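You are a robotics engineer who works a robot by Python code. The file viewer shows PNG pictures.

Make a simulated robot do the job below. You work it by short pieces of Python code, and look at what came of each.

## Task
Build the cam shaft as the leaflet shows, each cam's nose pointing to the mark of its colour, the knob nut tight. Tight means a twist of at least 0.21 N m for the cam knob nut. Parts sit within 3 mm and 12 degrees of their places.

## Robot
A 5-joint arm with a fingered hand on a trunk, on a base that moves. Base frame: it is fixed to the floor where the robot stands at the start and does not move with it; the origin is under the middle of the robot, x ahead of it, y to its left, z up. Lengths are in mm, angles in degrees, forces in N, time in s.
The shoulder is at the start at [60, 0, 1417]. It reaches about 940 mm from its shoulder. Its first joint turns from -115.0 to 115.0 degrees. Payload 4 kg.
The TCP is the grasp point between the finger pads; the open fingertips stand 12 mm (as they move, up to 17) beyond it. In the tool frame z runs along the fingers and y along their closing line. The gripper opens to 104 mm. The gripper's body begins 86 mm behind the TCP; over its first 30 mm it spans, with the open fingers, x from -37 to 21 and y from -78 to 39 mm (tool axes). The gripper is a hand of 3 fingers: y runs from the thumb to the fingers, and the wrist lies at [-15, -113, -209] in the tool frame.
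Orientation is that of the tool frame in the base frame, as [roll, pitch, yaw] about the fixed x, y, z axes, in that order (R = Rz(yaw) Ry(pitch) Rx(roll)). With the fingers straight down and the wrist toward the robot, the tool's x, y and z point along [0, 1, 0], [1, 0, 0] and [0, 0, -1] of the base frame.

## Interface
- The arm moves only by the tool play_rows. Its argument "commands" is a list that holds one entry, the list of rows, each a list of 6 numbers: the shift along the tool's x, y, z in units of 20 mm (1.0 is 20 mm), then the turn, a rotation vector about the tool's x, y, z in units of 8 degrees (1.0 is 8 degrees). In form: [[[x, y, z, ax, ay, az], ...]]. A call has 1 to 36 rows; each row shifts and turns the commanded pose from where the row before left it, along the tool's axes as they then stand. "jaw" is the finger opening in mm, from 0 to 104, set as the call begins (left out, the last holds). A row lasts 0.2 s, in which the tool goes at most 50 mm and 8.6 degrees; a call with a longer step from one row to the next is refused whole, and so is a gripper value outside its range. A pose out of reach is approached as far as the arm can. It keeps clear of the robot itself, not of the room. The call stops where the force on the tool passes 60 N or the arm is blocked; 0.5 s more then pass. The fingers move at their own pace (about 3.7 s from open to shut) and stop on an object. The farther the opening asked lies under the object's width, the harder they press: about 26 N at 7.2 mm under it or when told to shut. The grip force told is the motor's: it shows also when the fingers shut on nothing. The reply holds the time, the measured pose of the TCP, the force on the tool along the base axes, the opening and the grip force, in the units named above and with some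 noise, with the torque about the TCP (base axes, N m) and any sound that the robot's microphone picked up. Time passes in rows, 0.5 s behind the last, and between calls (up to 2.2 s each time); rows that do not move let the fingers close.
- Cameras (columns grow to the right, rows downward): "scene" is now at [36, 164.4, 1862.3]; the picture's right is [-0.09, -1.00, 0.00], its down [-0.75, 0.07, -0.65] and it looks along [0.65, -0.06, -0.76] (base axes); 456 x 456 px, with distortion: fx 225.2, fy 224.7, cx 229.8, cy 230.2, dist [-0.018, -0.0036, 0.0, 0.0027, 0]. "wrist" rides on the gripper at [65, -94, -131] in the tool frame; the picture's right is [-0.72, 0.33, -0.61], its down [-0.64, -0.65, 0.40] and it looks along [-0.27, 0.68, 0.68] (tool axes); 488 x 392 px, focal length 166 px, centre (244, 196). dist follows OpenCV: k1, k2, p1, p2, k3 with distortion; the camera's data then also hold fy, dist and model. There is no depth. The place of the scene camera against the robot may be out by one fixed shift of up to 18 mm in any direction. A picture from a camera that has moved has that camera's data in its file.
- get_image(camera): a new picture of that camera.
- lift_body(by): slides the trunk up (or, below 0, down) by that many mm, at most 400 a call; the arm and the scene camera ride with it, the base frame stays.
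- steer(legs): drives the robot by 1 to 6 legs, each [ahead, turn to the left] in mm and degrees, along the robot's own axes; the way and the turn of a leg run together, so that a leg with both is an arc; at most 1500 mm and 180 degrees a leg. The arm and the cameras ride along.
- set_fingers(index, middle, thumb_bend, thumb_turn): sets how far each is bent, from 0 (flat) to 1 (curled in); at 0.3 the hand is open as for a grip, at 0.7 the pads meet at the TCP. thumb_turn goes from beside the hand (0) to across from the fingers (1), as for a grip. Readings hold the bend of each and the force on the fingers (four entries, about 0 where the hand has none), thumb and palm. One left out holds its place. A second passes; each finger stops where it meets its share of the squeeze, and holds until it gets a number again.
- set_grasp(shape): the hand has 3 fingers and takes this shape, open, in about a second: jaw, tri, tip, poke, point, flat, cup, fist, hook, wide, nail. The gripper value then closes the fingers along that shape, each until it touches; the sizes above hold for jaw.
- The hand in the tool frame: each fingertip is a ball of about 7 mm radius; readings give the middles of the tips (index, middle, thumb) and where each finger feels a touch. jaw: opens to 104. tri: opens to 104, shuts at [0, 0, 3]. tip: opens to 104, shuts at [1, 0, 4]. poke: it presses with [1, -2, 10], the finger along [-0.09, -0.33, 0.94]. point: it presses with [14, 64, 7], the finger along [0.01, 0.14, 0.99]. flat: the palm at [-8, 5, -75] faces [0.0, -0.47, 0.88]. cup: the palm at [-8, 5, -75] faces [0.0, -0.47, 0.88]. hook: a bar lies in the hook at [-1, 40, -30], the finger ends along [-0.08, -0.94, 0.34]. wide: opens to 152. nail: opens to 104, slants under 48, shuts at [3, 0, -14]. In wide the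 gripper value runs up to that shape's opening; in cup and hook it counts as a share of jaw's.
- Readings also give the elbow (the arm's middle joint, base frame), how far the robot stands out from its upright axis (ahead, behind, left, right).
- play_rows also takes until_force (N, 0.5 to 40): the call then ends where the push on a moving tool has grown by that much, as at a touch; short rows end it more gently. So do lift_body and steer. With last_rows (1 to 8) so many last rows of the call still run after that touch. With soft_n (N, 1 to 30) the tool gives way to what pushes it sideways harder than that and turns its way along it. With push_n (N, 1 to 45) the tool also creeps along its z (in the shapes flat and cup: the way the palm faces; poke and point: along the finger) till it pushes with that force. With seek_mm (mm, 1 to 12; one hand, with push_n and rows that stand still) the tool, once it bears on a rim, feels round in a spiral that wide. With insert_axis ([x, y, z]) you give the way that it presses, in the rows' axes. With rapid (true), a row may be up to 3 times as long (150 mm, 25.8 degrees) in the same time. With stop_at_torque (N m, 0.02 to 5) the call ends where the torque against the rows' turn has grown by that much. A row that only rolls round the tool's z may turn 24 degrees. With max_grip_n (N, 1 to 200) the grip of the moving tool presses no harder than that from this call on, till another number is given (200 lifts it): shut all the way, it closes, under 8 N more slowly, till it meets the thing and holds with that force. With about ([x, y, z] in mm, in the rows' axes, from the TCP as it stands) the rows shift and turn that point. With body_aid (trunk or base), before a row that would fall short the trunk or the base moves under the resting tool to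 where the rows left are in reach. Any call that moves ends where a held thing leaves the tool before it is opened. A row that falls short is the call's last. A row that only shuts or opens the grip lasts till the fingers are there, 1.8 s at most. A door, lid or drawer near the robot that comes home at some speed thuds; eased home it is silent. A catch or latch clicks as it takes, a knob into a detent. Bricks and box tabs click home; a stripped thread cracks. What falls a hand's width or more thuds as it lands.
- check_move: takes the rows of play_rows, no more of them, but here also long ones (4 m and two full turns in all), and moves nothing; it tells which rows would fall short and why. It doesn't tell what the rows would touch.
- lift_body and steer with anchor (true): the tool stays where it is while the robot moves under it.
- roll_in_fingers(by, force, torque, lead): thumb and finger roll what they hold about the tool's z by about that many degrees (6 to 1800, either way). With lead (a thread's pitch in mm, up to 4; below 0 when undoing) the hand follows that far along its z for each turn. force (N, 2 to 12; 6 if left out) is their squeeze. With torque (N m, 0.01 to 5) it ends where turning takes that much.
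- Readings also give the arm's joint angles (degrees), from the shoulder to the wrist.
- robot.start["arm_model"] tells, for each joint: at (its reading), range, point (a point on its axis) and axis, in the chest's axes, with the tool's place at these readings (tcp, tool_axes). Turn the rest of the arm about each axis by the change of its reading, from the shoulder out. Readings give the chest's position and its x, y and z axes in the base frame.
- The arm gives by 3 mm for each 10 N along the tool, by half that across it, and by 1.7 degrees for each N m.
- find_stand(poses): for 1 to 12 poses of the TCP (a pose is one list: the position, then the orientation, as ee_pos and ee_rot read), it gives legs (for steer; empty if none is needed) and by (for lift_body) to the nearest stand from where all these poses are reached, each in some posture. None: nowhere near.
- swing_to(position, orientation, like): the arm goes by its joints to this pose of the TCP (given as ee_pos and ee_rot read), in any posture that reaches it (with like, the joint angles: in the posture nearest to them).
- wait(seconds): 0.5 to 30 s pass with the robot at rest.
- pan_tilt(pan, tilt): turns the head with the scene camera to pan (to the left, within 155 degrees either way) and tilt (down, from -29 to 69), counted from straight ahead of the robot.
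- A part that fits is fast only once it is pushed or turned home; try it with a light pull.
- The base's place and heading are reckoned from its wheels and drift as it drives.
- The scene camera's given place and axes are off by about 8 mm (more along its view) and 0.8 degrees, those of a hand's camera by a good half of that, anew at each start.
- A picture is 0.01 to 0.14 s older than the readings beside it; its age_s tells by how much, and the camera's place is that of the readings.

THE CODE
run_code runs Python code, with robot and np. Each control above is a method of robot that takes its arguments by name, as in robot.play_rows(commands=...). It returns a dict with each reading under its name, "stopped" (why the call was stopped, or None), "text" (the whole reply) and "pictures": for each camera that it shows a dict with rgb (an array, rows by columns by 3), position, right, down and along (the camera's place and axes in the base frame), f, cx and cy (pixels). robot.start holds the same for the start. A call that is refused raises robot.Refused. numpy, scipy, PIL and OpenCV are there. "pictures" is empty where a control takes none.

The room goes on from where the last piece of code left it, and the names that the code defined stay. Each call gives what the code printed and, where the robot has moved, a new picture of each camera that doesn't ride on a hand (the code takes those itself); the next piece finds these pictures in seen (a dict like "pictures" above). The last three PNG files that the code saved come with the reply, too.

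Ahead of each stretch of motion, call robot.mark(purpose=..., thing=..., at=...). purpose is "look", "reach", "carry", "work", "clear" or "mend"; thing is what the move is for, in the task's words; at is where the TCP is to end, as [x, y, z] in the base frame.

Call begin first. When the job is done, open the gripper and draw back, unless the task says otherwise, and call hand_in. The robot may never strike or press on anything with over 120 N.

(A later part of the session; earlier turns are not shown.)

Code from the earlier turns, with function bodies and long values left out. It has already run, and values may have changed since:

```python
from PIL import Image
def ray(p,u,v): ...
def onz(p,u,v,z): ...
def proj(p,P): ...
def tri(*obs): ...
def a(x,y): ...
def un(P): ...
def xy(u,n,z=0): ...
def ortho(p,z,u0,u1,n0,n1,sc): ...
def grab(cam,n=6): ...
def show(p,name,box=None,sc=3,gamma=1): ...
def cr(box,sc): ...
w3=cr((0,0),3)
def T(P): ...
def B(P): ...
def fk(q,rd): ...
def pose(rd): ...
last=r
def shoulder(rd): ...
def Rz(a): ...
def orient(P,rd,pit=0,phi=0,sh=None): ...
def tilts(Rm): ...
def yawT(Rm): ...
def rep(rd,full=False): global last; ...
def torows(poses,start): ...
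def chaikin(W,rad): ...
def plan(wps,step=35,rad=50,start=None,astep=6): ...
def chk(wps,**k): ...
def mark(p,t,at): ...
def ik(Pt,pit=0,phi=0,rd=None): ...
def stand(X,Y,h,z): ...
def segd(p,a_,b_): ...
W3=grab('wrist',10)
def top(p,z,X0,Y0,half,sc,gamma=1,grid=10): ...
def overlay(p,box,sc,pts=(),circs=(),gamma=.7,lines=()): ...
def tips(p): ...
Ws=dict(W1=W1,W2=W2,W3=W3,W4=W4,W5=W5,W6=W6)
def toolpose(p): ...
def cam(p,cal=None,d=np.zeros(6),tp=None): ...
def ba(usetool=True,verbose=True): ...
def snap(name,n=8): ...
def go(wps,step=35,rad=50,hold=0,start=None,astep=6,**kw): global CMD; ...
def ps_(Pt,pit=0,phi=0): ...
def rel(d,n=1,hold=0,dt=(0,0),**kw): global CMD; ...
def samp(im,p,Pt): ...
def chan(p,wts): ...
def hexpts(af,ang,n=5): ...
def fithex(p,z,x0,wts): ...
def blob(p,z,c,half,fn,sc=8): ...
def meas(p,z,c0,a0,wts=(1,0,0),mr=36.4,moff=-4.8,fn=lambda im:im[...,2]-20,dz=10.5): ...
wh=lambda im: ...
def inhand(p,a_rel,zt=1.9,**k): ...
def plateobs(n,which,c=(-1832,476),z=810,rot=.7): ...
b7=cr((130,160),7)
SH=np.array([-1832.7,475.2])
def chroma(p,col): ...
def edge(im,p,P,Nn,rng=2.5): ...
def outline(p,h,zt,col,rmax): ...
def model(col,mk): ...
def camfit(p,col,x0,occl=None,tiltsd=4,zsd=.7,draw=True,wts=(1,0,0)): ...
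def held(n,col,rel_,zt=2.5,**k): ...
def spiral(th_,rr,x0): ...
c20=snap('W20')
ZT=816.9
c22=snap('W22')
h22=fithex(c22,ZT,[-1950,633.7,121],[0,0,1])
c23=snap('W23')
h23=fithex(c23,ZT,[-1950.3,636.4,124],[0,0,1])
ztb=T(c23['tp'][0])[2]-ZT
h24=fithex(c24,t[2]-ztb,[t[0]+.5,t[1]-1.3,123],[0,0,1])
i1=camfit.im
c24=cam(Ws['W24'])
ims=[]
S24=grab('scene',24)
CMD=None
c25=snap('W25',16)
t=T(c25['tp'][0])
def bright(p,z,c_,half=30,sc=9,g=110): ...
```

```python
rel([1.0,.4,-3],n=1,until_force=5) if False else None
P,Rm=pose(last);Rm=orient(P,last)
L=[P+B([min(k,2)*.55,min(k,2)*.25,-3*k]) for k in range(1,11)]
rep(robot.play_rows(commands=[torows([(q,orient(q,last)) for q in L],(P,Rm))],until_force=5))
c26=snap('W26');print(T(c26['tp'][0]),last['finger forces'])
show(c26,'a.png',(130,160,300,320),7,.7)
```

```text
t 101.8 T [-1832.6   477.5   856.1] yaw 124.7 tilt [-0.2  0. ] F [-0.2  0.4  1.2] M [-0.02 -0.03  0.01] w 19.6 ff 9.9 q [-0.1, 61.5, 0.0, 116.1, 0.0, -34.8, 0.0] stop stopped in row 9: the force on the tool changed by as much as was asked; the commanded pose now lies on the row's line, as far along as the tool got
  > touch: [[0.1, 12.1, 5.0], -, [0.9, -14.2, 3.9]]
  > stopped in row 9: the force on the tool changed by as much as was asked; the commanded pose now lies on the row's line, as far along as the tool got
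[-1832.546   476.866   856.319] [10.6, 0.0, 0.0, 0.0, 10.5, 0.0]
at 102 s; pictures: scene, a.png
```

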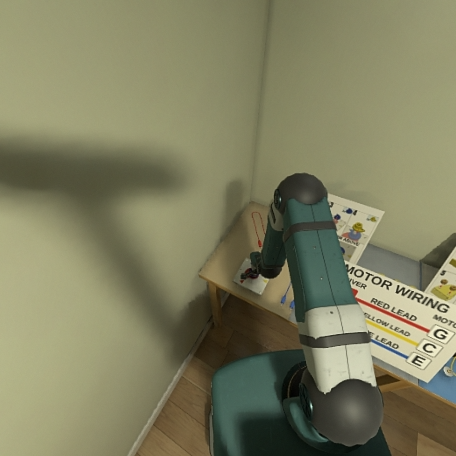

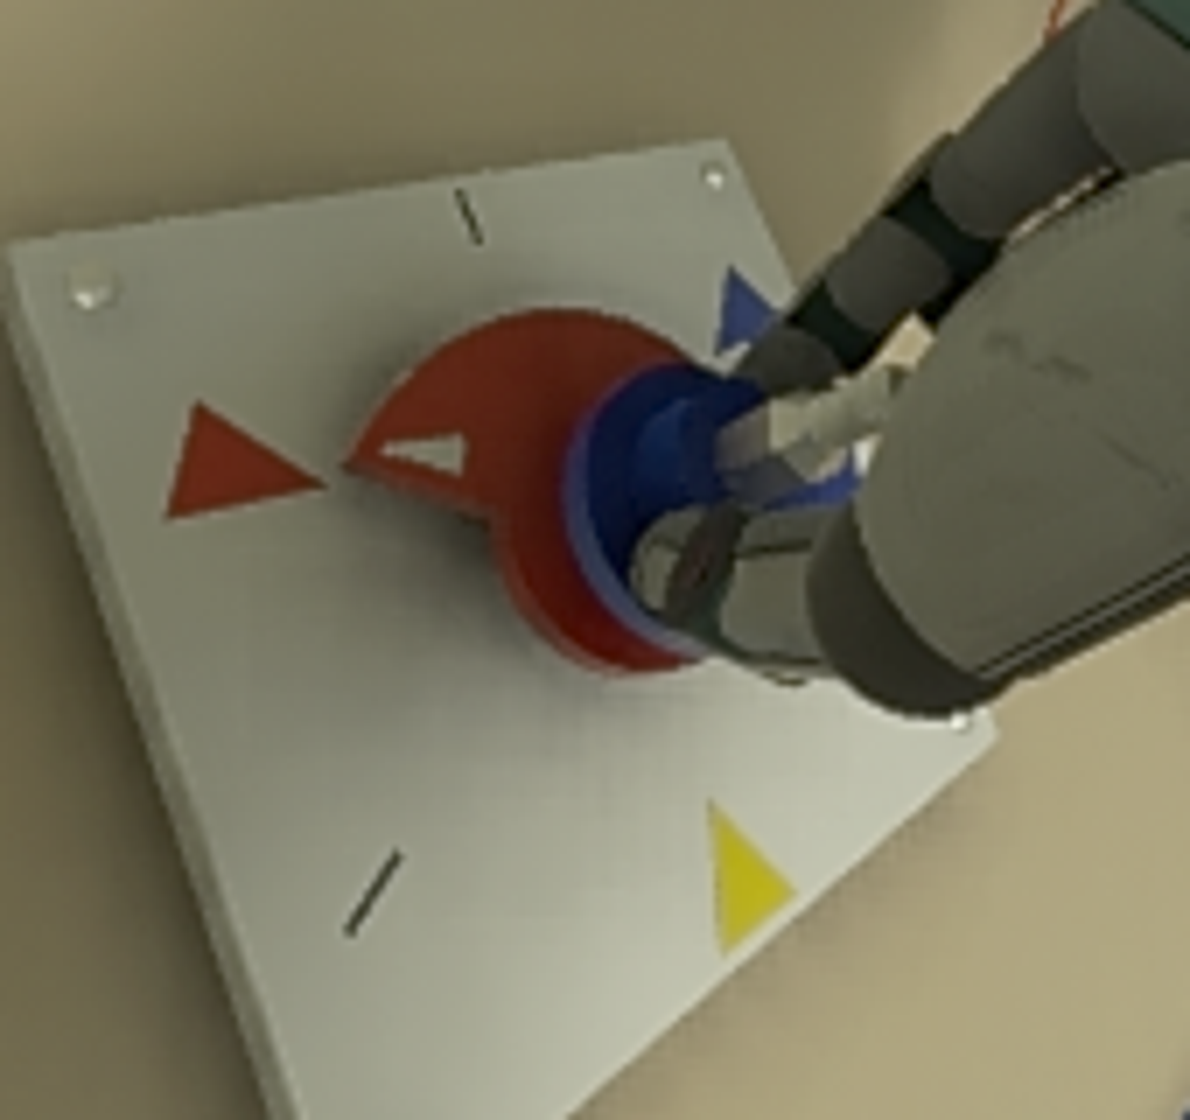

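```python
Y0=T(onz(c20,*w3(930.5,1115),ZT));print(Y0)
mark('clear','blue cam',[*SH,915])
def release(wps,jaw=36,step=25):
    global CMD
    P,Rm=pose(last);st=(P,orient(P,last));t=T(P)
    rows=[[0.]*6]*2+plan([[t[0]+1.5,t[1],wps[0]]]+wps[1:],step,25,st)
    tx=robot.check_move(commands=[rows])['text'];assert 'would fall short' not in tx,tx
    rep(robot.play_rows(commands=[rows],jaw=jaw));CMD=None
release([912])
c27=snap('W27')
mark('reach','yellow cam',[Y0[0],Y0[1],818.5])
go([[Y0[0]-2,Y0[1]-10,895],[Y0[0],Y0[1],838]],step=25,rad=35,start=c27['tp']);CMD=None
c28=snap('W28');print(T(c28['tp'][0]))
h28=fithex(c28,ZT,[Y0[0],Y0[1],-30],[1,0,0]);print(h28)
Image.fromarray(np.hstack([top(c27,843.5,*SH,70,5,.7),top(c28,ZT,Y0[0],Y0[1],50,7,.8)])).save('a.png')
show(c28,'b.png',None,3,.8)
```

```text
[-1786.234   660.631   816.9  ]
t 103.9 T [-1830.8   476.2   911.7] yaw 124.7 tilt [-0.3 -0. ] F [-0.6  0.1  0.9] M [-0.01 -0.    0.03] w 36.2 ff 0.1 q [-0.1, 51.9, 0.0, 121.6, 0.0, -30.8, 0.0] stop None
t 106.5 T [-1784.3   660.1   837.1] yaw 111.3 tilt [0.3 0. ] F [-1.2  0.3  0. ] M [0.03 0.01 0.03] w 35.8 ff 0.0 q [13.2, 71.9, 0.0, 85.0, 0.0, -13.7, 0.1] stop None
[-1784.612   659.896   836.683]
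(array([-1786.749,   661.766,   -25.268,    11.976]), np.float64(-0.77))
at 107 s; pictures: scene, a.png, b.png
```

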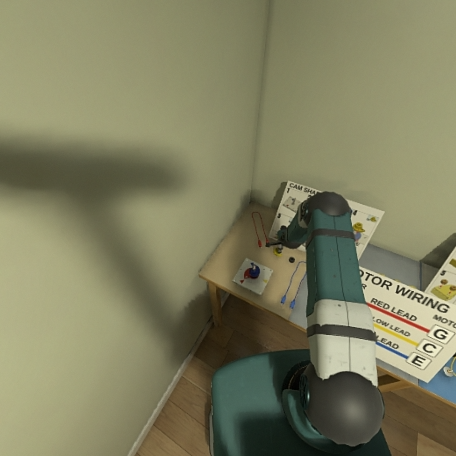

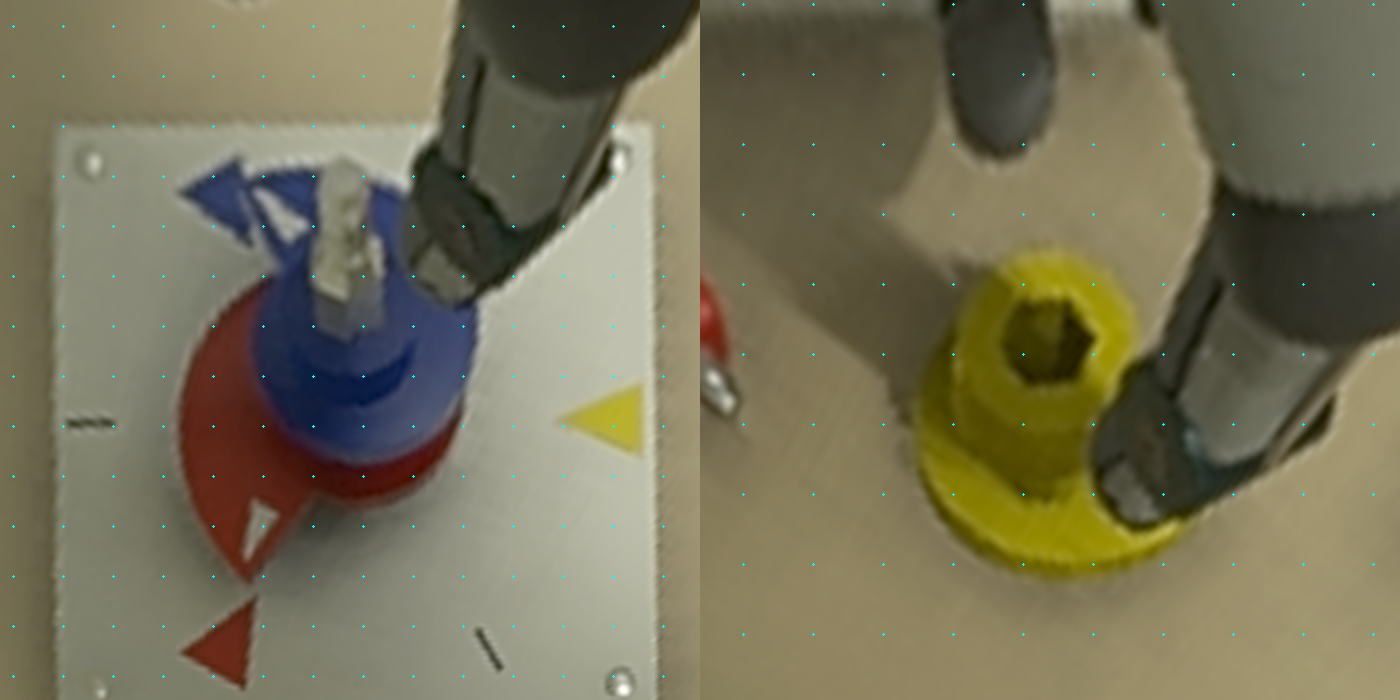

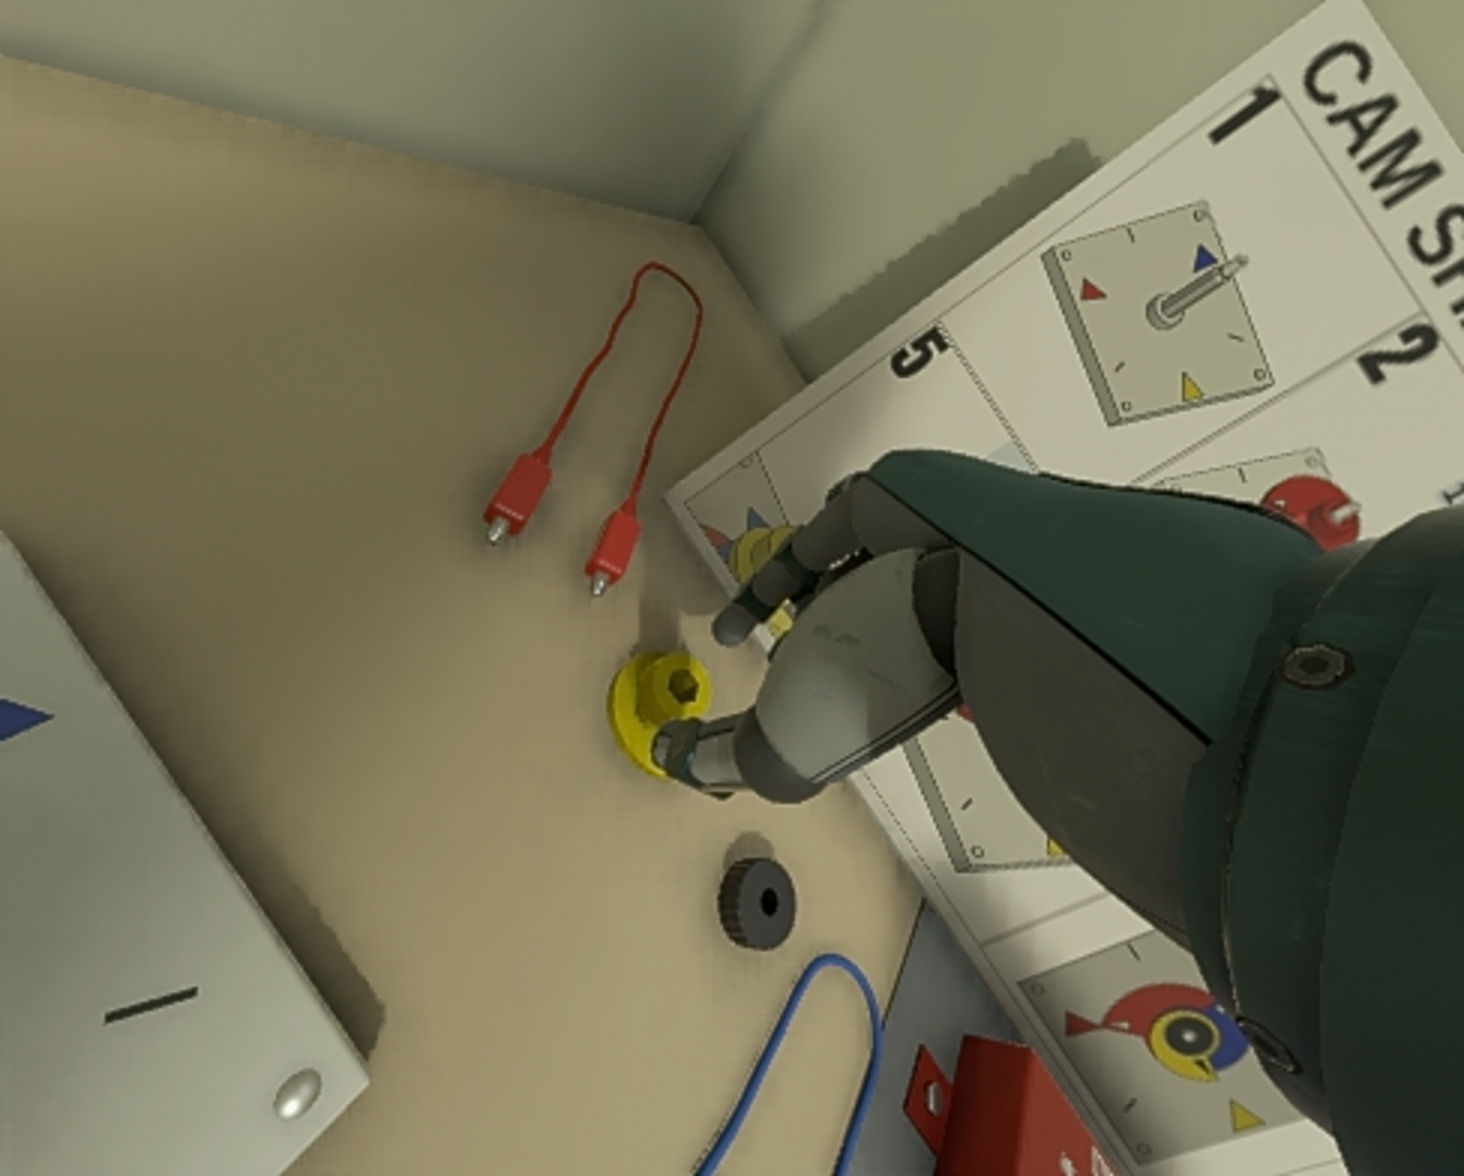

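```python
t=T(c28['tp'][0])
rel([h28[0][0]-t[0]-.2,h28[0][1]-t[1]+.3,818.4-t[2]],n=6,until_force=2)
mark('work','yellow cam',[*h28[0][:2],818.4])
rep(robot.roll_in_fingers(by=-7,force=4));print(last['fingertips'],last.get('fingers rolled'))
c29=snap('W29');print(T(c29['tp'][0]))
h29=min([fithex(c29,ZT,[h28[0][0]+dx,h28[0][1]+dy,-13],[1,0,0]) for dx in(-2,0,2) for dy in(-2,0,2)],key=lambda h:h[1]);print(h29)
Image.fromarray(np.hstack([top(c29,ZT,Y0[0],Y0[1],50,7,.8),top(cam(W3),806,Y0[0],Y0[1],50,7,.8)])).save('a.png')
```

```text
t 108.2 T [-1787.    661.9   819.1] yaw 111.4 tilt [0.2 0.1] F [ 0.8 -0.5  0.3] M [-0.03 -0.01 -0.01] w 35.8 ff 0.0 q [13.1, 75.0, 0.0, 82.0, 0.0, -13.8, 0.2] stop None
t 113.5 T [-1786.7   661.7   819.3] yaw 111.4 tilt [0.2 0.1] F [-0.4 -0.2 -0.1] M [-0.03  0.01  0.  ] w 30.0 ff 0.1 q [13.1, 74.9, 0.0, 82.1, 0.0, -13.9, 0.2] stop None
  > mean force: [-0.06, -0.07, 0.2]
  > strokes: 1
[[0.9, 20.5, 4.3], [-8.5, -3.5, -48.2], [-1.4, -24.3, 3.1]] -6.0
[-1787.465   662.119   819.525]
(array([-1785.796,   662.167,   -13.196,    11.861]), np.float64(-0.61))
at 114 s; pictures: scene, a.png
```

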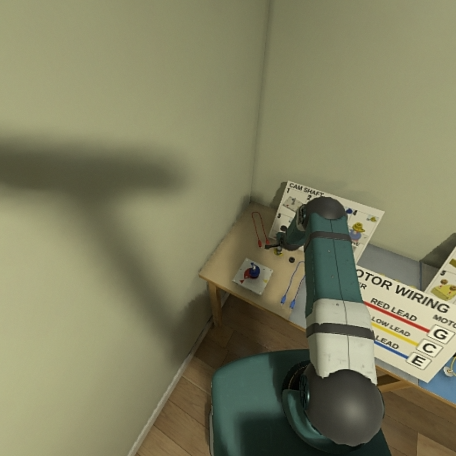

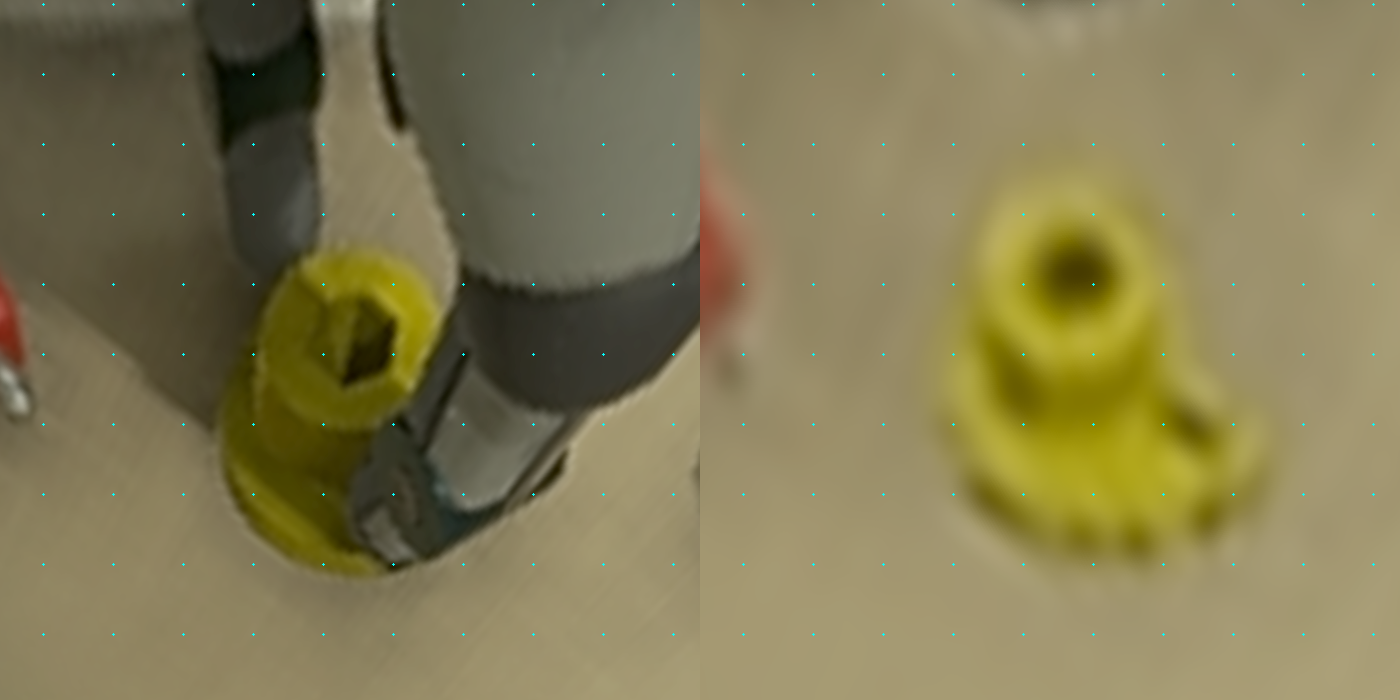

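```python
mark('reach','yellow cam',[*h29[0][:2],818.5])
rel([1.2,.8,-.8])
rep(robot.play_rows(commands=[[[0.]*6]*3],jaw=0,max_grip_n=10));print(last['fingertips'],last['finger forces'])
c30=snap('W30');t=T(c30['tp'][0]);print(t)
h30=fithex(c30,ZT,[t[0],t[1],-13],[1,0,0]);print(h30)
zty=t[2]-ZT
assert last['grip_width']>16
mark('carry','yellow cam',[*SH,874])
AT=np.array([-1832.2,476.6])
go([[t[0],t[1]-4,925],[*AT,925],[*AT,914]],step=22,rad=25,start=c30['tp']);CMD=None
c31=snap('W31');t=T(c31['tp'][0]);print(t,zty)
h31=fithex(c31,t[2]-zty,[t[0],t[1],2],[1,0,0]);print(h31)
def platecentre(n,which=(0,3,4,5),z=813):
    p=cam(Ws[n]);c=SH;out=[]
    for k in which:
        a_=np.radians(.5+60*k);e=np.array([np.cos(a_),np.sin(a_)]);q=c+61*e
        if k%2==0: fn=lambda im:np.linalg.norm(im/im.sum(-1,keepdims=True)-np.median((im/im.sum(-1,keepdims=True)).reshape(-1,3),0),axis=-1)*msk;half=17
        else: fn=lambda im:(np.median(im.sum(-1))-im.sum(-1))*msk;half=9
        g=(np.arange(int(2*half*8))+.5)/8-half;xx,yy=np.meshgrid(g+q[0]-c[0],-g+q[1]-c[1]);msk=(abs(xx)<68.2)&(abs(yy)<68.2)
        out.append(blob(p,z,q,half,fn)-(59.7 if k%2==0 else 61.2)*e)
    out=np.array(out);print(n,'shaft',out.mean(0).round(2),out.std(0).round(2),'shaft-tcp',(out.mean(0)-T(p['tp'][0])[:2]).round(2));return out.mean(0)-T(p['tp'][0])[:2]
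for n in('W16','W17','W18','W24','W25','W26','W31'):platecentre(n)
Image.fromarray(np.hstack([bright(c30,ZT,h30[0],g=220),bright(c31,t[2]-zty,h31[0],g=220)])).save('a.png')
```

```text
t 114.1 T [-1784.3   663.3   817. ] yaw 111.4 tilt [0.2 0.1] F [ 0.9 -0.1  0.6] M [-0.07  0.01  0.03] w 29.6 ff 0.0 q [13.2, 75.1, 0.0, 81.9, 0.0, -13.8, 0.1] stop None
  > touch: [-, -, [2.3, -25.9, 11.4]]
t 115.8 T [-1784.5   663.4   817.4] yaw 111.4 tilt [0.2 0.1] F [-0.6  0.9  0.6] M [-0.02  0.04  0.  ] w 16.0 ff 9.6 q [13.2, 75.1, 0.0, 82.0, 0.0, -13.8, 0.1] stop None
  > mean force: [-0.1, -0.01, 0.17]
  > touch: [[-0.4, 9.2, 4.7], -, [-0.6, -13.6, 3.6]]
[[0.2, 13.9, 3.7], [-8.2, -2.9, -54.3], [-0.2, -18.5, 3.0]] [9.7, 0.0, 0.1, 0.1, 10.7, 0.0]
[-1785.15    663.374   817.398]
(array([-1784.99 ,   661.965,    -9.316,    11.552]), np.float64(-0.69))
Traceback (most recent call last):
  File "code45", line 8, in <module>
    assert last['grip_width']>16
           ^^^^^^^^^^^^^^^^^^^^^
AssertionError
at 116 s; pictures: scene
```

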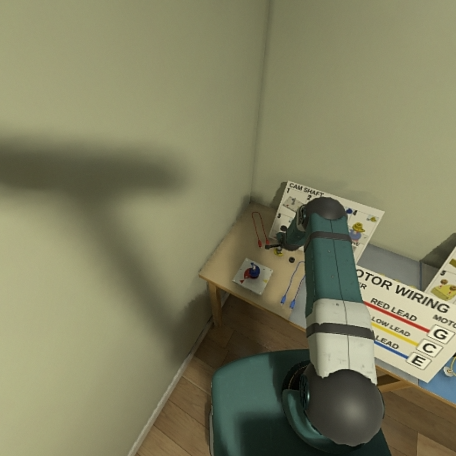

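```python
mark('carry','yellow cam',[*SH,874])
AT=np.array([-1832.4,476.8])
go([[t[0],t[1]-4,925],[*AT,925],[*AT,914]],step=22,rad=25,start=c30['tp']);CMD=None
c31=snap('W31');t=T(c31['tp'][0]);print(t,zty)
h31=fithex(c31,t[2]-zty,[t[0],t[1],2],[1,0,0]);print(h31)
def platecentre(n,which=(0,3,4,5),z=813):
    p=cam(Ws[n]);c=SH;out=[]
    for k in which:
        a_=np.radians(.5+60*k);e=np.array([np.cos(a_),np.sin(a_)]);q=c+61*e
        if k%2==0: fn=lambda im:np.linalg.norm(im/im.sum(-1,keepdims=True)-np.median((im/im.sum(-1,keepdims=True)).reshape(-1,3),0),axis=-1)*msk;half=17
        else: fn=lambda im:(np.median(im.sum(-1))-im.sum(-1))*msk;half=9
        g=(np.arange(int(2*half*8))+.5)/8-half;xx,yy=np.meshgrid(g+q[0]-c[0],-g+q[1]-c[1]);msk=(abs(xx)<68.2)&(abs(yy)<68.2)&(np.hypot(xx,yy)>47)
        out.append(blob(p,z,q,half,fn)-(59.7 if k%2==0 else 61.2)*e)
    out=np.array(out);print(n,'shaft',out.mean(0).round(2),out.std(0).round(2),'shaft-tcp',(out.mean(0)-T(p['tp'][0])[:2]).round(2));return out.mean(0)-T(p['tp'][0])[:2]
for n in('W16','W17','W18','W24','W25','W26','W31'):platecentre(n)
Image.fromarray(np.hstack([bright(c30,ZT,h30[0],g=220),bright(c31,t[2]-zty,h31[0],g=220)])).save('a.png')
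```

```text
t 119.2 T [-1833.9   476.1   914.2] yaw 125.0 tilt [0.  0.1] F [-0.4 -0.3  0. ] M [-0.01 -0.   -0.02] w 15.9 ff 9.9 q [-0.3, 51.4, 0.0, 121.4, 0.0, -29.8, 0.0] stop None
  > touch: [[0.6, 10.0, 3.1], -, [0.9, -13.8, 3.4]]
[-1833.848   476.483   914.774] 0.4975687891369489
(array([-1833.471,   474.726,    -1.171,    11.813]), np.float64(-0.72))
W16 shaft [-1832.75   475.58] [0.16 0.04] shaft-tcp [-1.05 -1.59]
W17 shaft [-1832.51   474.94] [0.07 0.07] shaft-tcp [-0.59 -1.33]
W18 shaft [-1832.78   474.93] [0.14 0.06] shaft-tcp [-0.74 -1.55]
W24 shaft [-1831.68   474.45] [0.29 0.19] shaft-tcp [-0.35 -0.23]
W25 shaft [-1833.15   475.29] [0.11 0.09] shaft-tcp [ 0.16 -1.41]
W26 shaft [-1832.93   475.51] [0.22 0.09] shaft-tcp [-0.38 -1.36]
W31 shaft [-1833.2    475.15] [0.14 0.06] shaft-tcp [ 0.65 -1.33]
at 119 s; pictures: scene, a.png
```

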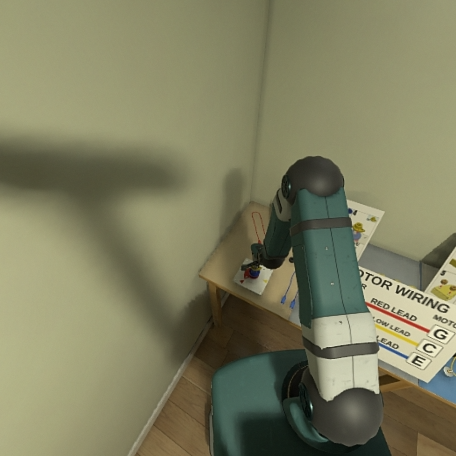

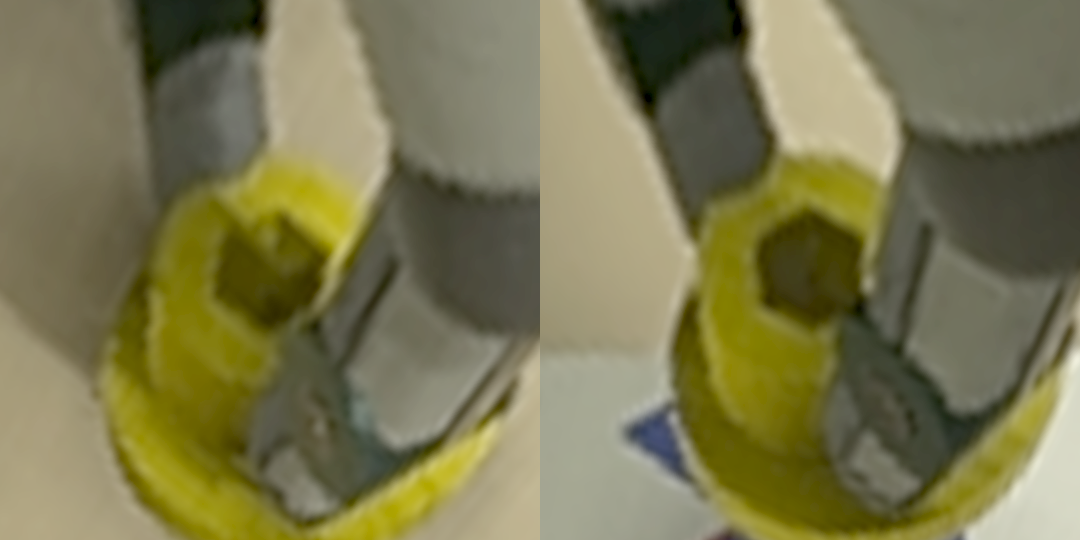

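```python
P,Rm=pose(last);Rm=orient(P,last)
L=[P+B([min(k,2)*.3,min(k,2)*.2,-2.6*k]) for k in range(1,19)]
rep(robot.play_rows(commands=[torows([(q,orient(q,last)) for q in L],(P,Rm))],until_force=5))
c32=snap('W32');print(T(c32['tp'][0]),last['finger forces']);platecentre('W32')
show(c32,'a.png',(130,160,300,320),7,.7)
Image.fromarray(np.hstack([overlay(p,tuple(np.r_[q-20,q+20]),12,gamma=.5) for p in (c28,c30,c31) for q in [proj(p,B([-1708,645,805])).astype(int)]])).save('b.png')
for p in (c28,c30,c31):print(proj(p,B([-1708,645,805])).astype(int)-20)
```

```text
t 123.3 T [-1833.7   476.6   874.3] yaw 124.8 tilt [ 0.1 -0. ] F [-0.2 -1.1  1. ] M [-0.03 -0.03  0.01] w 16.4 ff 10.3 q [-0.2, 58.4, 0.0, 117.6, 0.0, -32.9, 0.0] stop stopped in row 18: the force on the tool changed by as much as was asked; the commanded pose now lies on the row's line, as far along as the tool got
  > touch: [[0.1, 10.1, 3.9], -, [1.3, -14.6, 4.0]]
  > stopped in row 18: the force on the tool changed by as much as was asked; the commanded pose now lies on the row's line, as far along as the tool got
[-1833.282   476.988   873.998] [9.9, 0.0, 0.0, 0.0, 11.4, 0.1]
W32 shaft [-1832.64   474.68] [0.28 0.08] shaft-tcp [ 0.65 -2.31]
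[231 279]
[242 283]
[268 253]
at 123 s; pictures: scene, a.png, b.png
```

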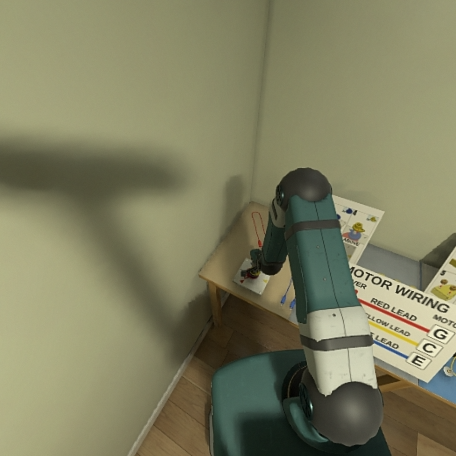

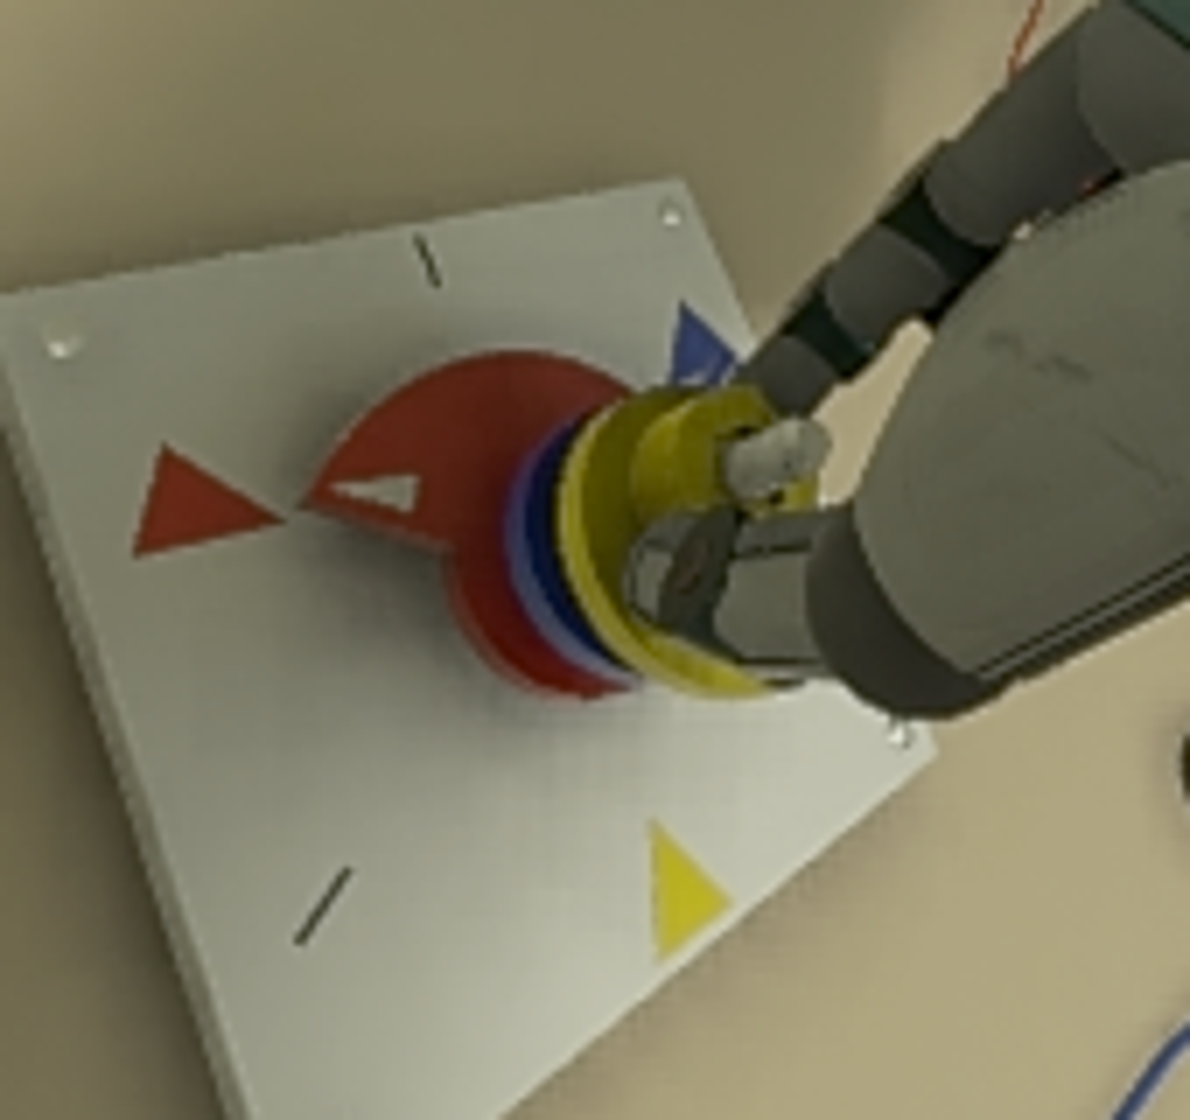

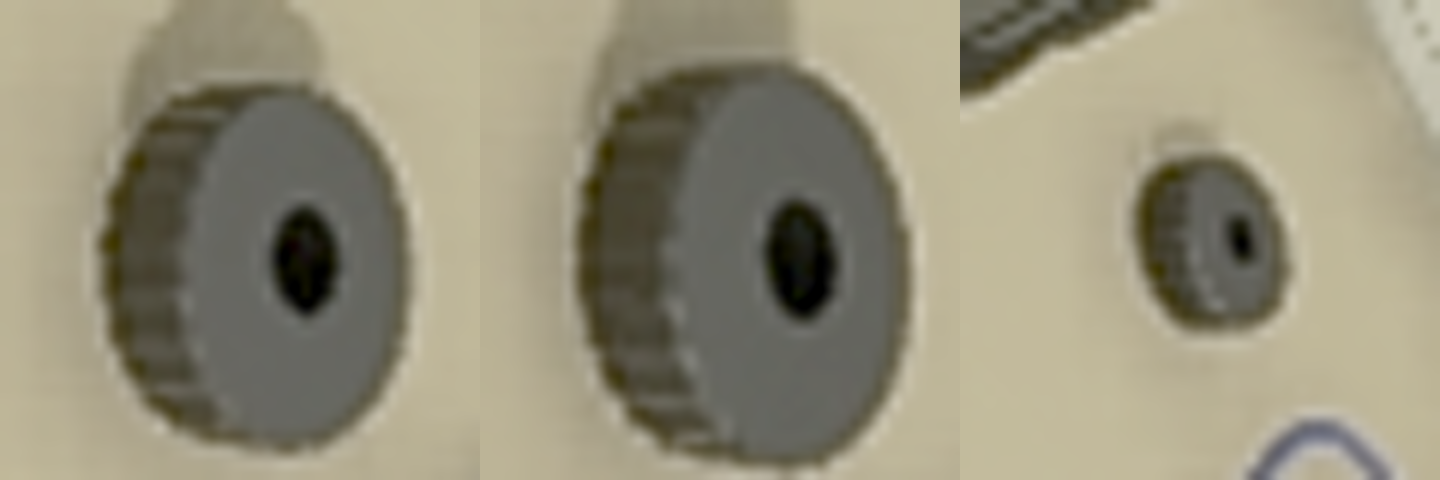

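```python
NX,e=tri((c28,*cr((231,279),12)(306,260)),(c30,*cr((242,283),12)(801-480,259)),(c31,*cr((268,253),12)(1241-960,238)),(cam(Ws['W16']),*b7(1093,787)),(cam(Ws['W15']),*cr((180,190),7)(195,424)))
NX=T(NX);print(NX,e)
mark('clear','yellow cam',[*SH,912])
release([912],jaw=40)
c33=snap('W33')
mark('reach','knob nut',[NX[0],NX[1],811])
print(ik([NX[0],NX[1],811])[2][5])
go([[NX[0]-6,NX[1]-8,890],[NX[0],NX[1],832]],step=25,rad=35,start=c33['tp']);CMD=None
c34=snap('W34');print(T(c34['tp'][0]))
Image.fromarray(np.hstack([top(c33,862.5,*SH,70,5,.7),top(c34,NX[2],NX[0],NX[1],35,10,.7)])).save('a.png')
S34=grab('scene',16);Image.fromarray(top(S34,850,*SH,100,4,.7,grid=0)).save('b.png')
```

```text
[-1708.535   644.392   812.225] [0.3, 0.7, 0.8, 0.5, 0.9]
t 125.2 T [-1829.3   476.6   910.8] yaw 124.7 tilt [ 0.1 -0.1] F [ 0.3 -0.5 -0.3] M [ 0.01 -0.01  0.01] w 40.8 ff 0.0 q [0.1, 51.9, 0.0, 121.5, 0.0, -30.4, -0.2] stop None
[-1664.657   538.693  1020.201]
t 127.9 T [-1710.3   645.    830.9] yaw 104.5 tilt [-0.1  0.3] F [0.4 0.1 0. ] M [-0.04 -0.   -0.01] w 40.7 ff 0.1 q [19.6, 69.8, 0.0, 94.1, 0.0, -21.0, 0.6] stop None
[-1710.027   644.636   830.831]
at 128 s; pictures: scene, a.png, b.png
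```

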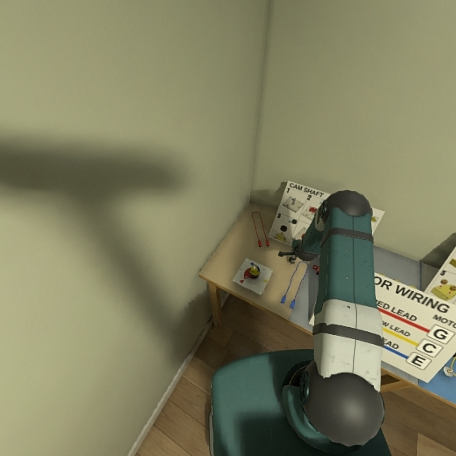

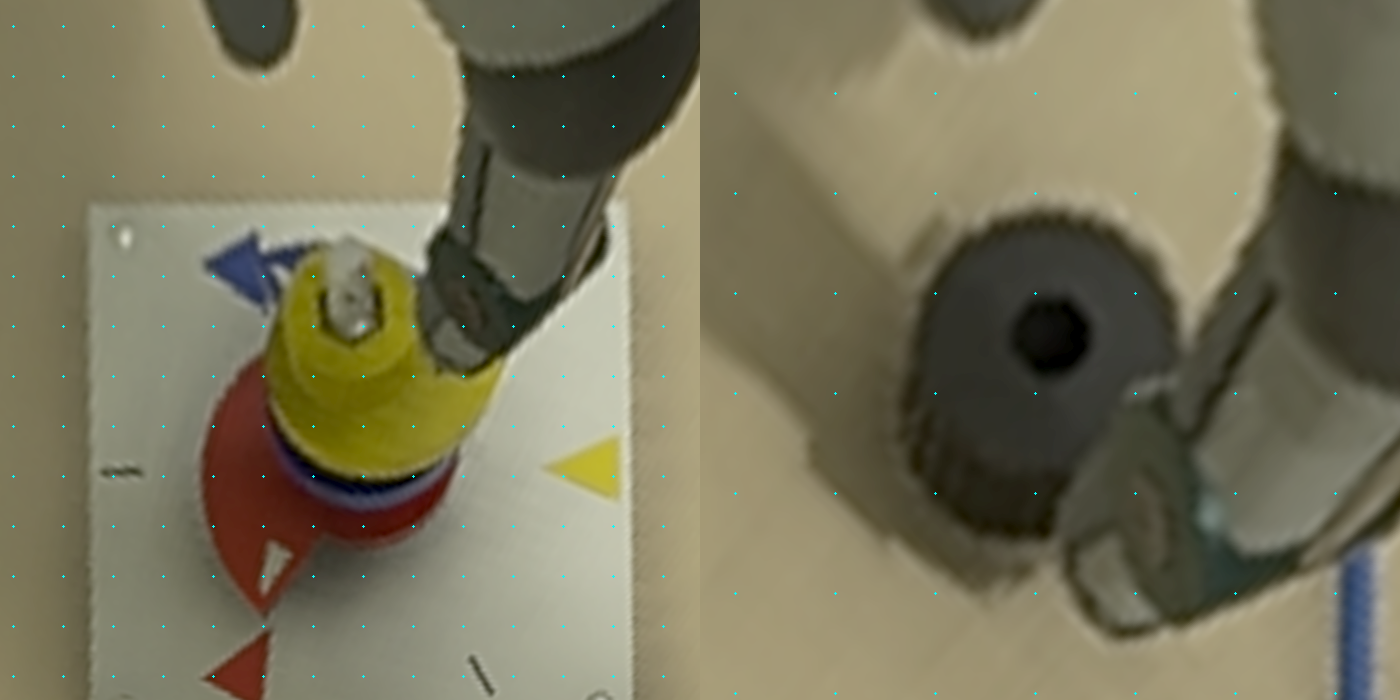

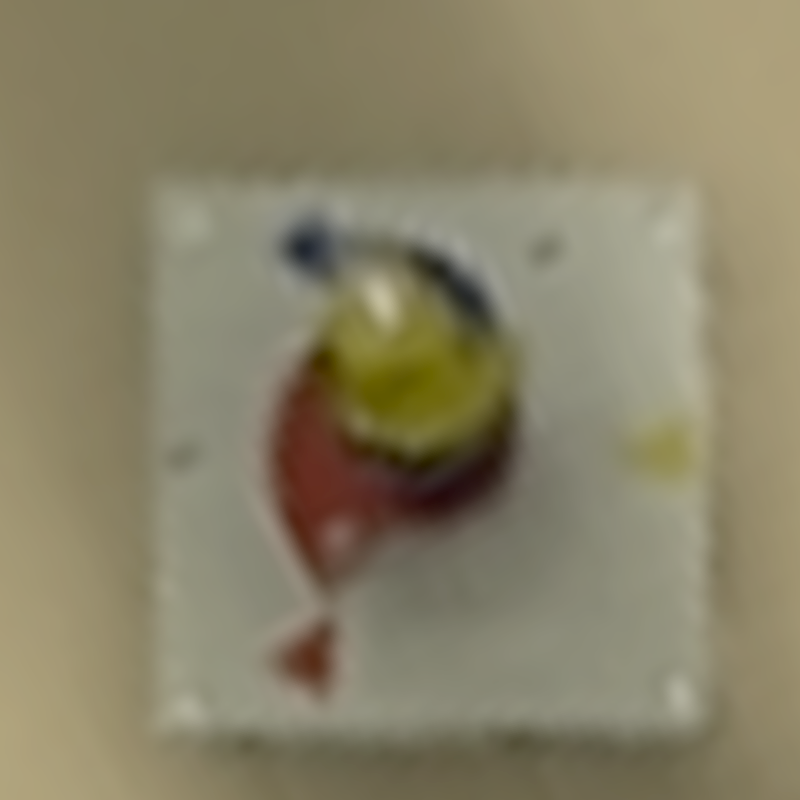

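```python
P,Rm=pose(last);Rm=orient(P,last)
L=[P+B([min(k,3)*.5,min(k,3)*.9,-3*k]) for k in range(1,9)]
rep(robot.play_rows(commands=[torows([(q,orient(q,last)) for q in L],(P,Rm))],until_force=2,jaw=36))
c35=snap('W35');t=T(c35['tp'][0]);print(t)
def hole(p,z,c):
    m=blob(p,z,c,7,lambda im:np.percentile(im.sum(-1),65)-im.sum(-1));P,Rm=p['tp']
    print('hole',m.round(2),'hole-tcp',(m-T(P)[:2]).round(2),'tool',(Rm.T@(B([*m,z])-P)).round(2));return m
for z in (811,812):m=hole(c35,z,[-1708.4,645.5])
Image.fromarray(top(c35,811.5,NX[0],NX[1],35,10,.7)).save('a.png')
```

```text
t 130.1 T [-1709.8   646.8   812.5] yaw 104.5 tilt [-0.1  0.2] F [-0.1 -0.2  0.7] M [ 0.03  0.05 -0.02] w 37.3 ff 0.0 q [19.7, 73.0, 0.0, 91.0, 0.0, -21.2, 0.4] stop stopped in row 8: the force on the tool changed by as much as was asked; the commanded pose now lies on the row's line, as far along as the tool got
  > touch: [[2.6, 26.6, 12.2], -, -]
  > stopped in row 8: the force on the tool changed by as much as was asked; the commanded pose now lies on the row's line, as far along as the tool got
[-1709.39    647.034   812.693]
hole [-1708.08   646.07] hole-tcp [ 1.31 -0.96] tool [-1.04 -1.26  1.69]
hole [-1708.37   645.28] hole-tcp [ 1.02 -1.75] tool [-0.55 -1.95  0.69]
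at 130 s; pictures: scene, a.png
```

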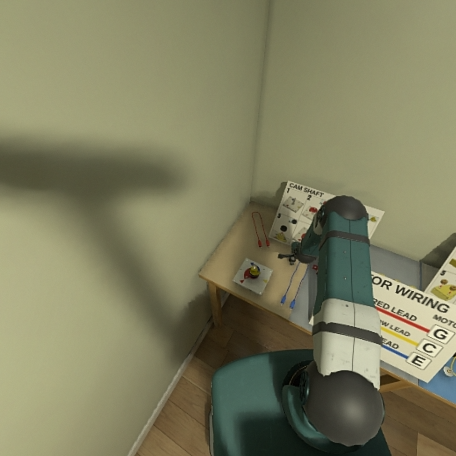

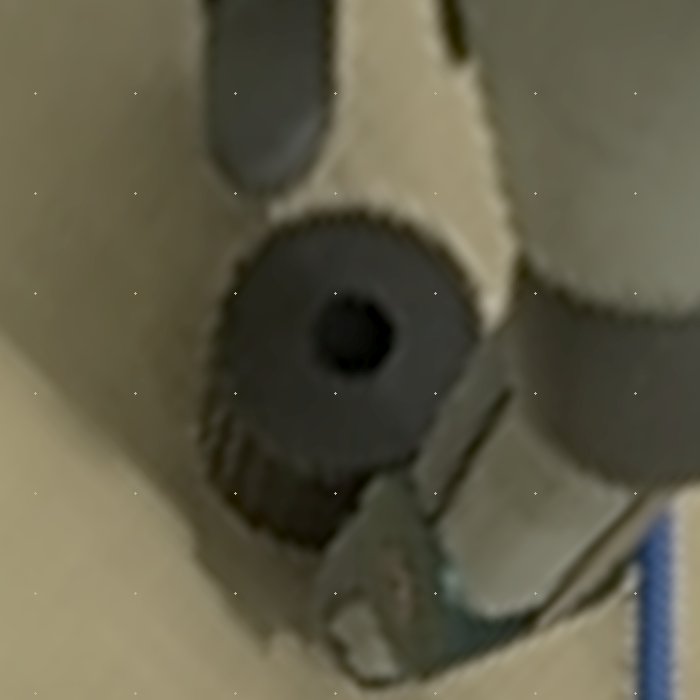

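```python
CMD=None
rel([.7,0,.3],hold=3,jaw=0,max_grip_n=9);print(last['fingertips'],last['finger forces'])
if last['finger_force']<6: rep(robot.play_rows(commands=[[[0.]*6]*2]))
c36=snap('W36');t=T(c36['tp'][0]);ztn=t[2]-812.2;hole(c36,812.2,t[:2]+[0,-1.5])
assert last['grip_width']>13 and last['finger_force']>6
mark('carry','knob nut',[*SH,898])
go([[t[0],t[1]-4,922],[*AT,922],[*AT,909]],step=22,rad=25,start=c36['tp']);CMD=None
c37=snap('W37');t=T(c37['tp'][0]);print(t,ztn,last['fingertips'])
hole(c37,t[2]-ztn,t[:2]+[0,-1.5]);platecentre('W37')
Image.fromarray(np.hstack([overlay(p,(195,190,275,265),9,gamma=.55) for p in(c36,c37)])).save('a.png')
```

```text
t 131.4 T [-1708.5   646.8   811.9] yaw 104.4 tilt [-0.3  0.1] F [ 0.2 -0.2  0.3] M [ 0.01 -0.02 -0.01] w 25.3 ff 9.1 q [19.9, 73.0, 0.0, 91.2, 0.0, -21.4, 0.3] stop None
  > mean force: [0.41, -0.24, 0.97]
  > touch: [[0.2, 13.6, 5.2], -, [0.8, -13.3, 2.8]]
[[0.4, 17.5, 4.1], [-9.1, -3.3, -49.8], [-0.3, -19.3, 1.0]] [7.5, 0.0, 0.0, 0.0, 6.5, 0.0]
hole [-1709.59   647.05] hole-tcp [-1.42 -0.13] tool [ 1.41  0.23 -0.28]
t 135.3 T [-1832.    478.    908.7] yaw 124.8 tilt [-0.1 -0. ] F [ 0.3  0.4 -0.6] M [0.01 0.03 0.  ] w 23.2 ff 9.1 q [-0.1, 52.3, 0.0, 121.0, 0.0, -30.4, -0.1] stop None
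  > touch: [[-1.2, 12.9, 3.6], -, [0.8, -13.8, 2.6]]
[-1832.233   477.578   909.002] -0.2821042846128421 [[-0.1, 18.4, 4.5], [-9.2, -3.6, -58.2], [-0.1, -19.9, 2.6]]
hole [-1833.39   476.79] hole-tcp [-1.15 -0.78] tool [ 1.39  0.01 -0.28]
W37 shaft [-1832.95   475.34] [0.32 0.14] shaft-tcp [-0.71 -2.23]
at 135 s; pictures: scene, a.png
```

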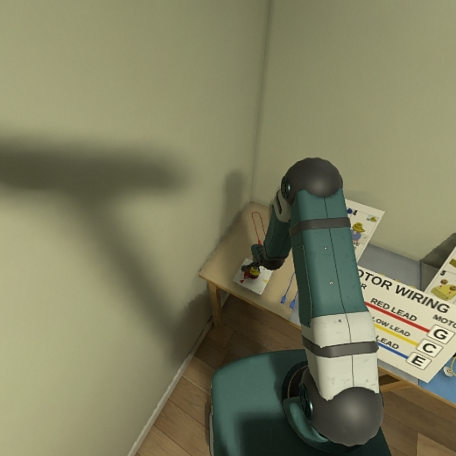

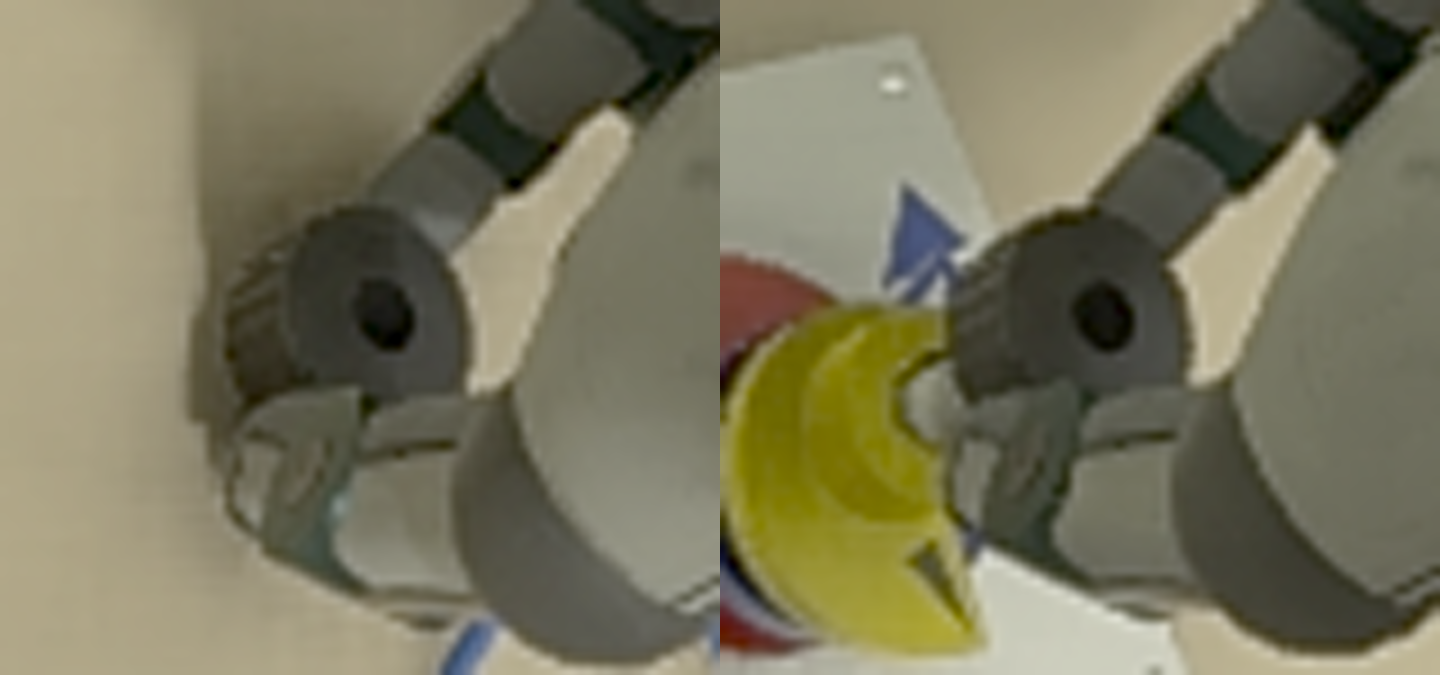

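```python
def down(dxy,dz,n,nxy=2,**kw):
    P,Rm=pose(last);Rm=orient(P,last)
    L=[P+B([min(k,nxy)*dxy[0]/nxy,min(k,nxy)*dxy[1]/nxy,-dz*k/n]) for k in range(1,n+1)]
    return rep(robot.play_rows(commands=[torows([(q,orient(q,last)) for q in L],(P,Rm))],**kw))
down([.3,-1.25],22,18,until_force=3)
c38=snap('W38');t=T(c38['tp'][0]);print(t,last['fingertips'],last['finger forces'])
hole(c38,t[2]-ztn,t[:2]+[0,-1.5]);platecentre('W38')
Image.fromarray(np.hstack([overlay(p,(195,190,275,265),9,gamma=.55) for p in(c37,c38)])).save('a.png')
def circ(z,r_,c=SH):
    a_=np.linspace(0,2*np.pi,50);return [B([c[0]+r_*np.cos(k),c[1]+r_*np.sin(k),z]) for k in a_]
Image.fromarray(np.hstack([overlay(p,tuple(np.r_[q-18,q+18]),14,gamma=.8,lines=[circ(888,4),circ(873,4)]) for p in (c27,c32,c33) for q in [proj(p,B([*SH,878])).astype(int)]])).save('b.png')
```

```text
t 139.6 T [-1832.3   475.1   890.3] yaw 124.8 tilt [-0.1 -0. ] F [ 0.7 -0.1  1. ] M [-0.02  0.    0.  ] w 23.4 ff 8.8 q [-0.1, 55.5, 0.0, 119.6, 0.0, -32.2, 0.0] stop stopped in row 18: the force on the tool changed by as much as was asked; the commanded pose now lies on the row's line, as far along as the tool got
  > touch: [[-1.3, 13.4, 3.9], -, [0.0, -13.3, 3.0]]
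  > stopped in row 18: the force on the tool changed by as much as was asked; the commanded pose now lies on the row's line, as far along as the tool got
[-1832.309   475.511   890.257] [[-0.1, 18.4, 4.5], [-9.2, -2.3, -59.1], [-0.1, -19.9, 2.6]] [7.9, 0.0, 0.0, 0.0, 8.1, 0.0]
hole [-1834.39   475.09] hole-tcp [-2.08 -0.42] tool [ 1.94  0.84 -0.28]
W38 shaft [-1833.24   474.54] [0.19 0.13] shaft-tcp [-0.93 -0.98]
at 140 s; pictures: scene, a.png, b.png
```

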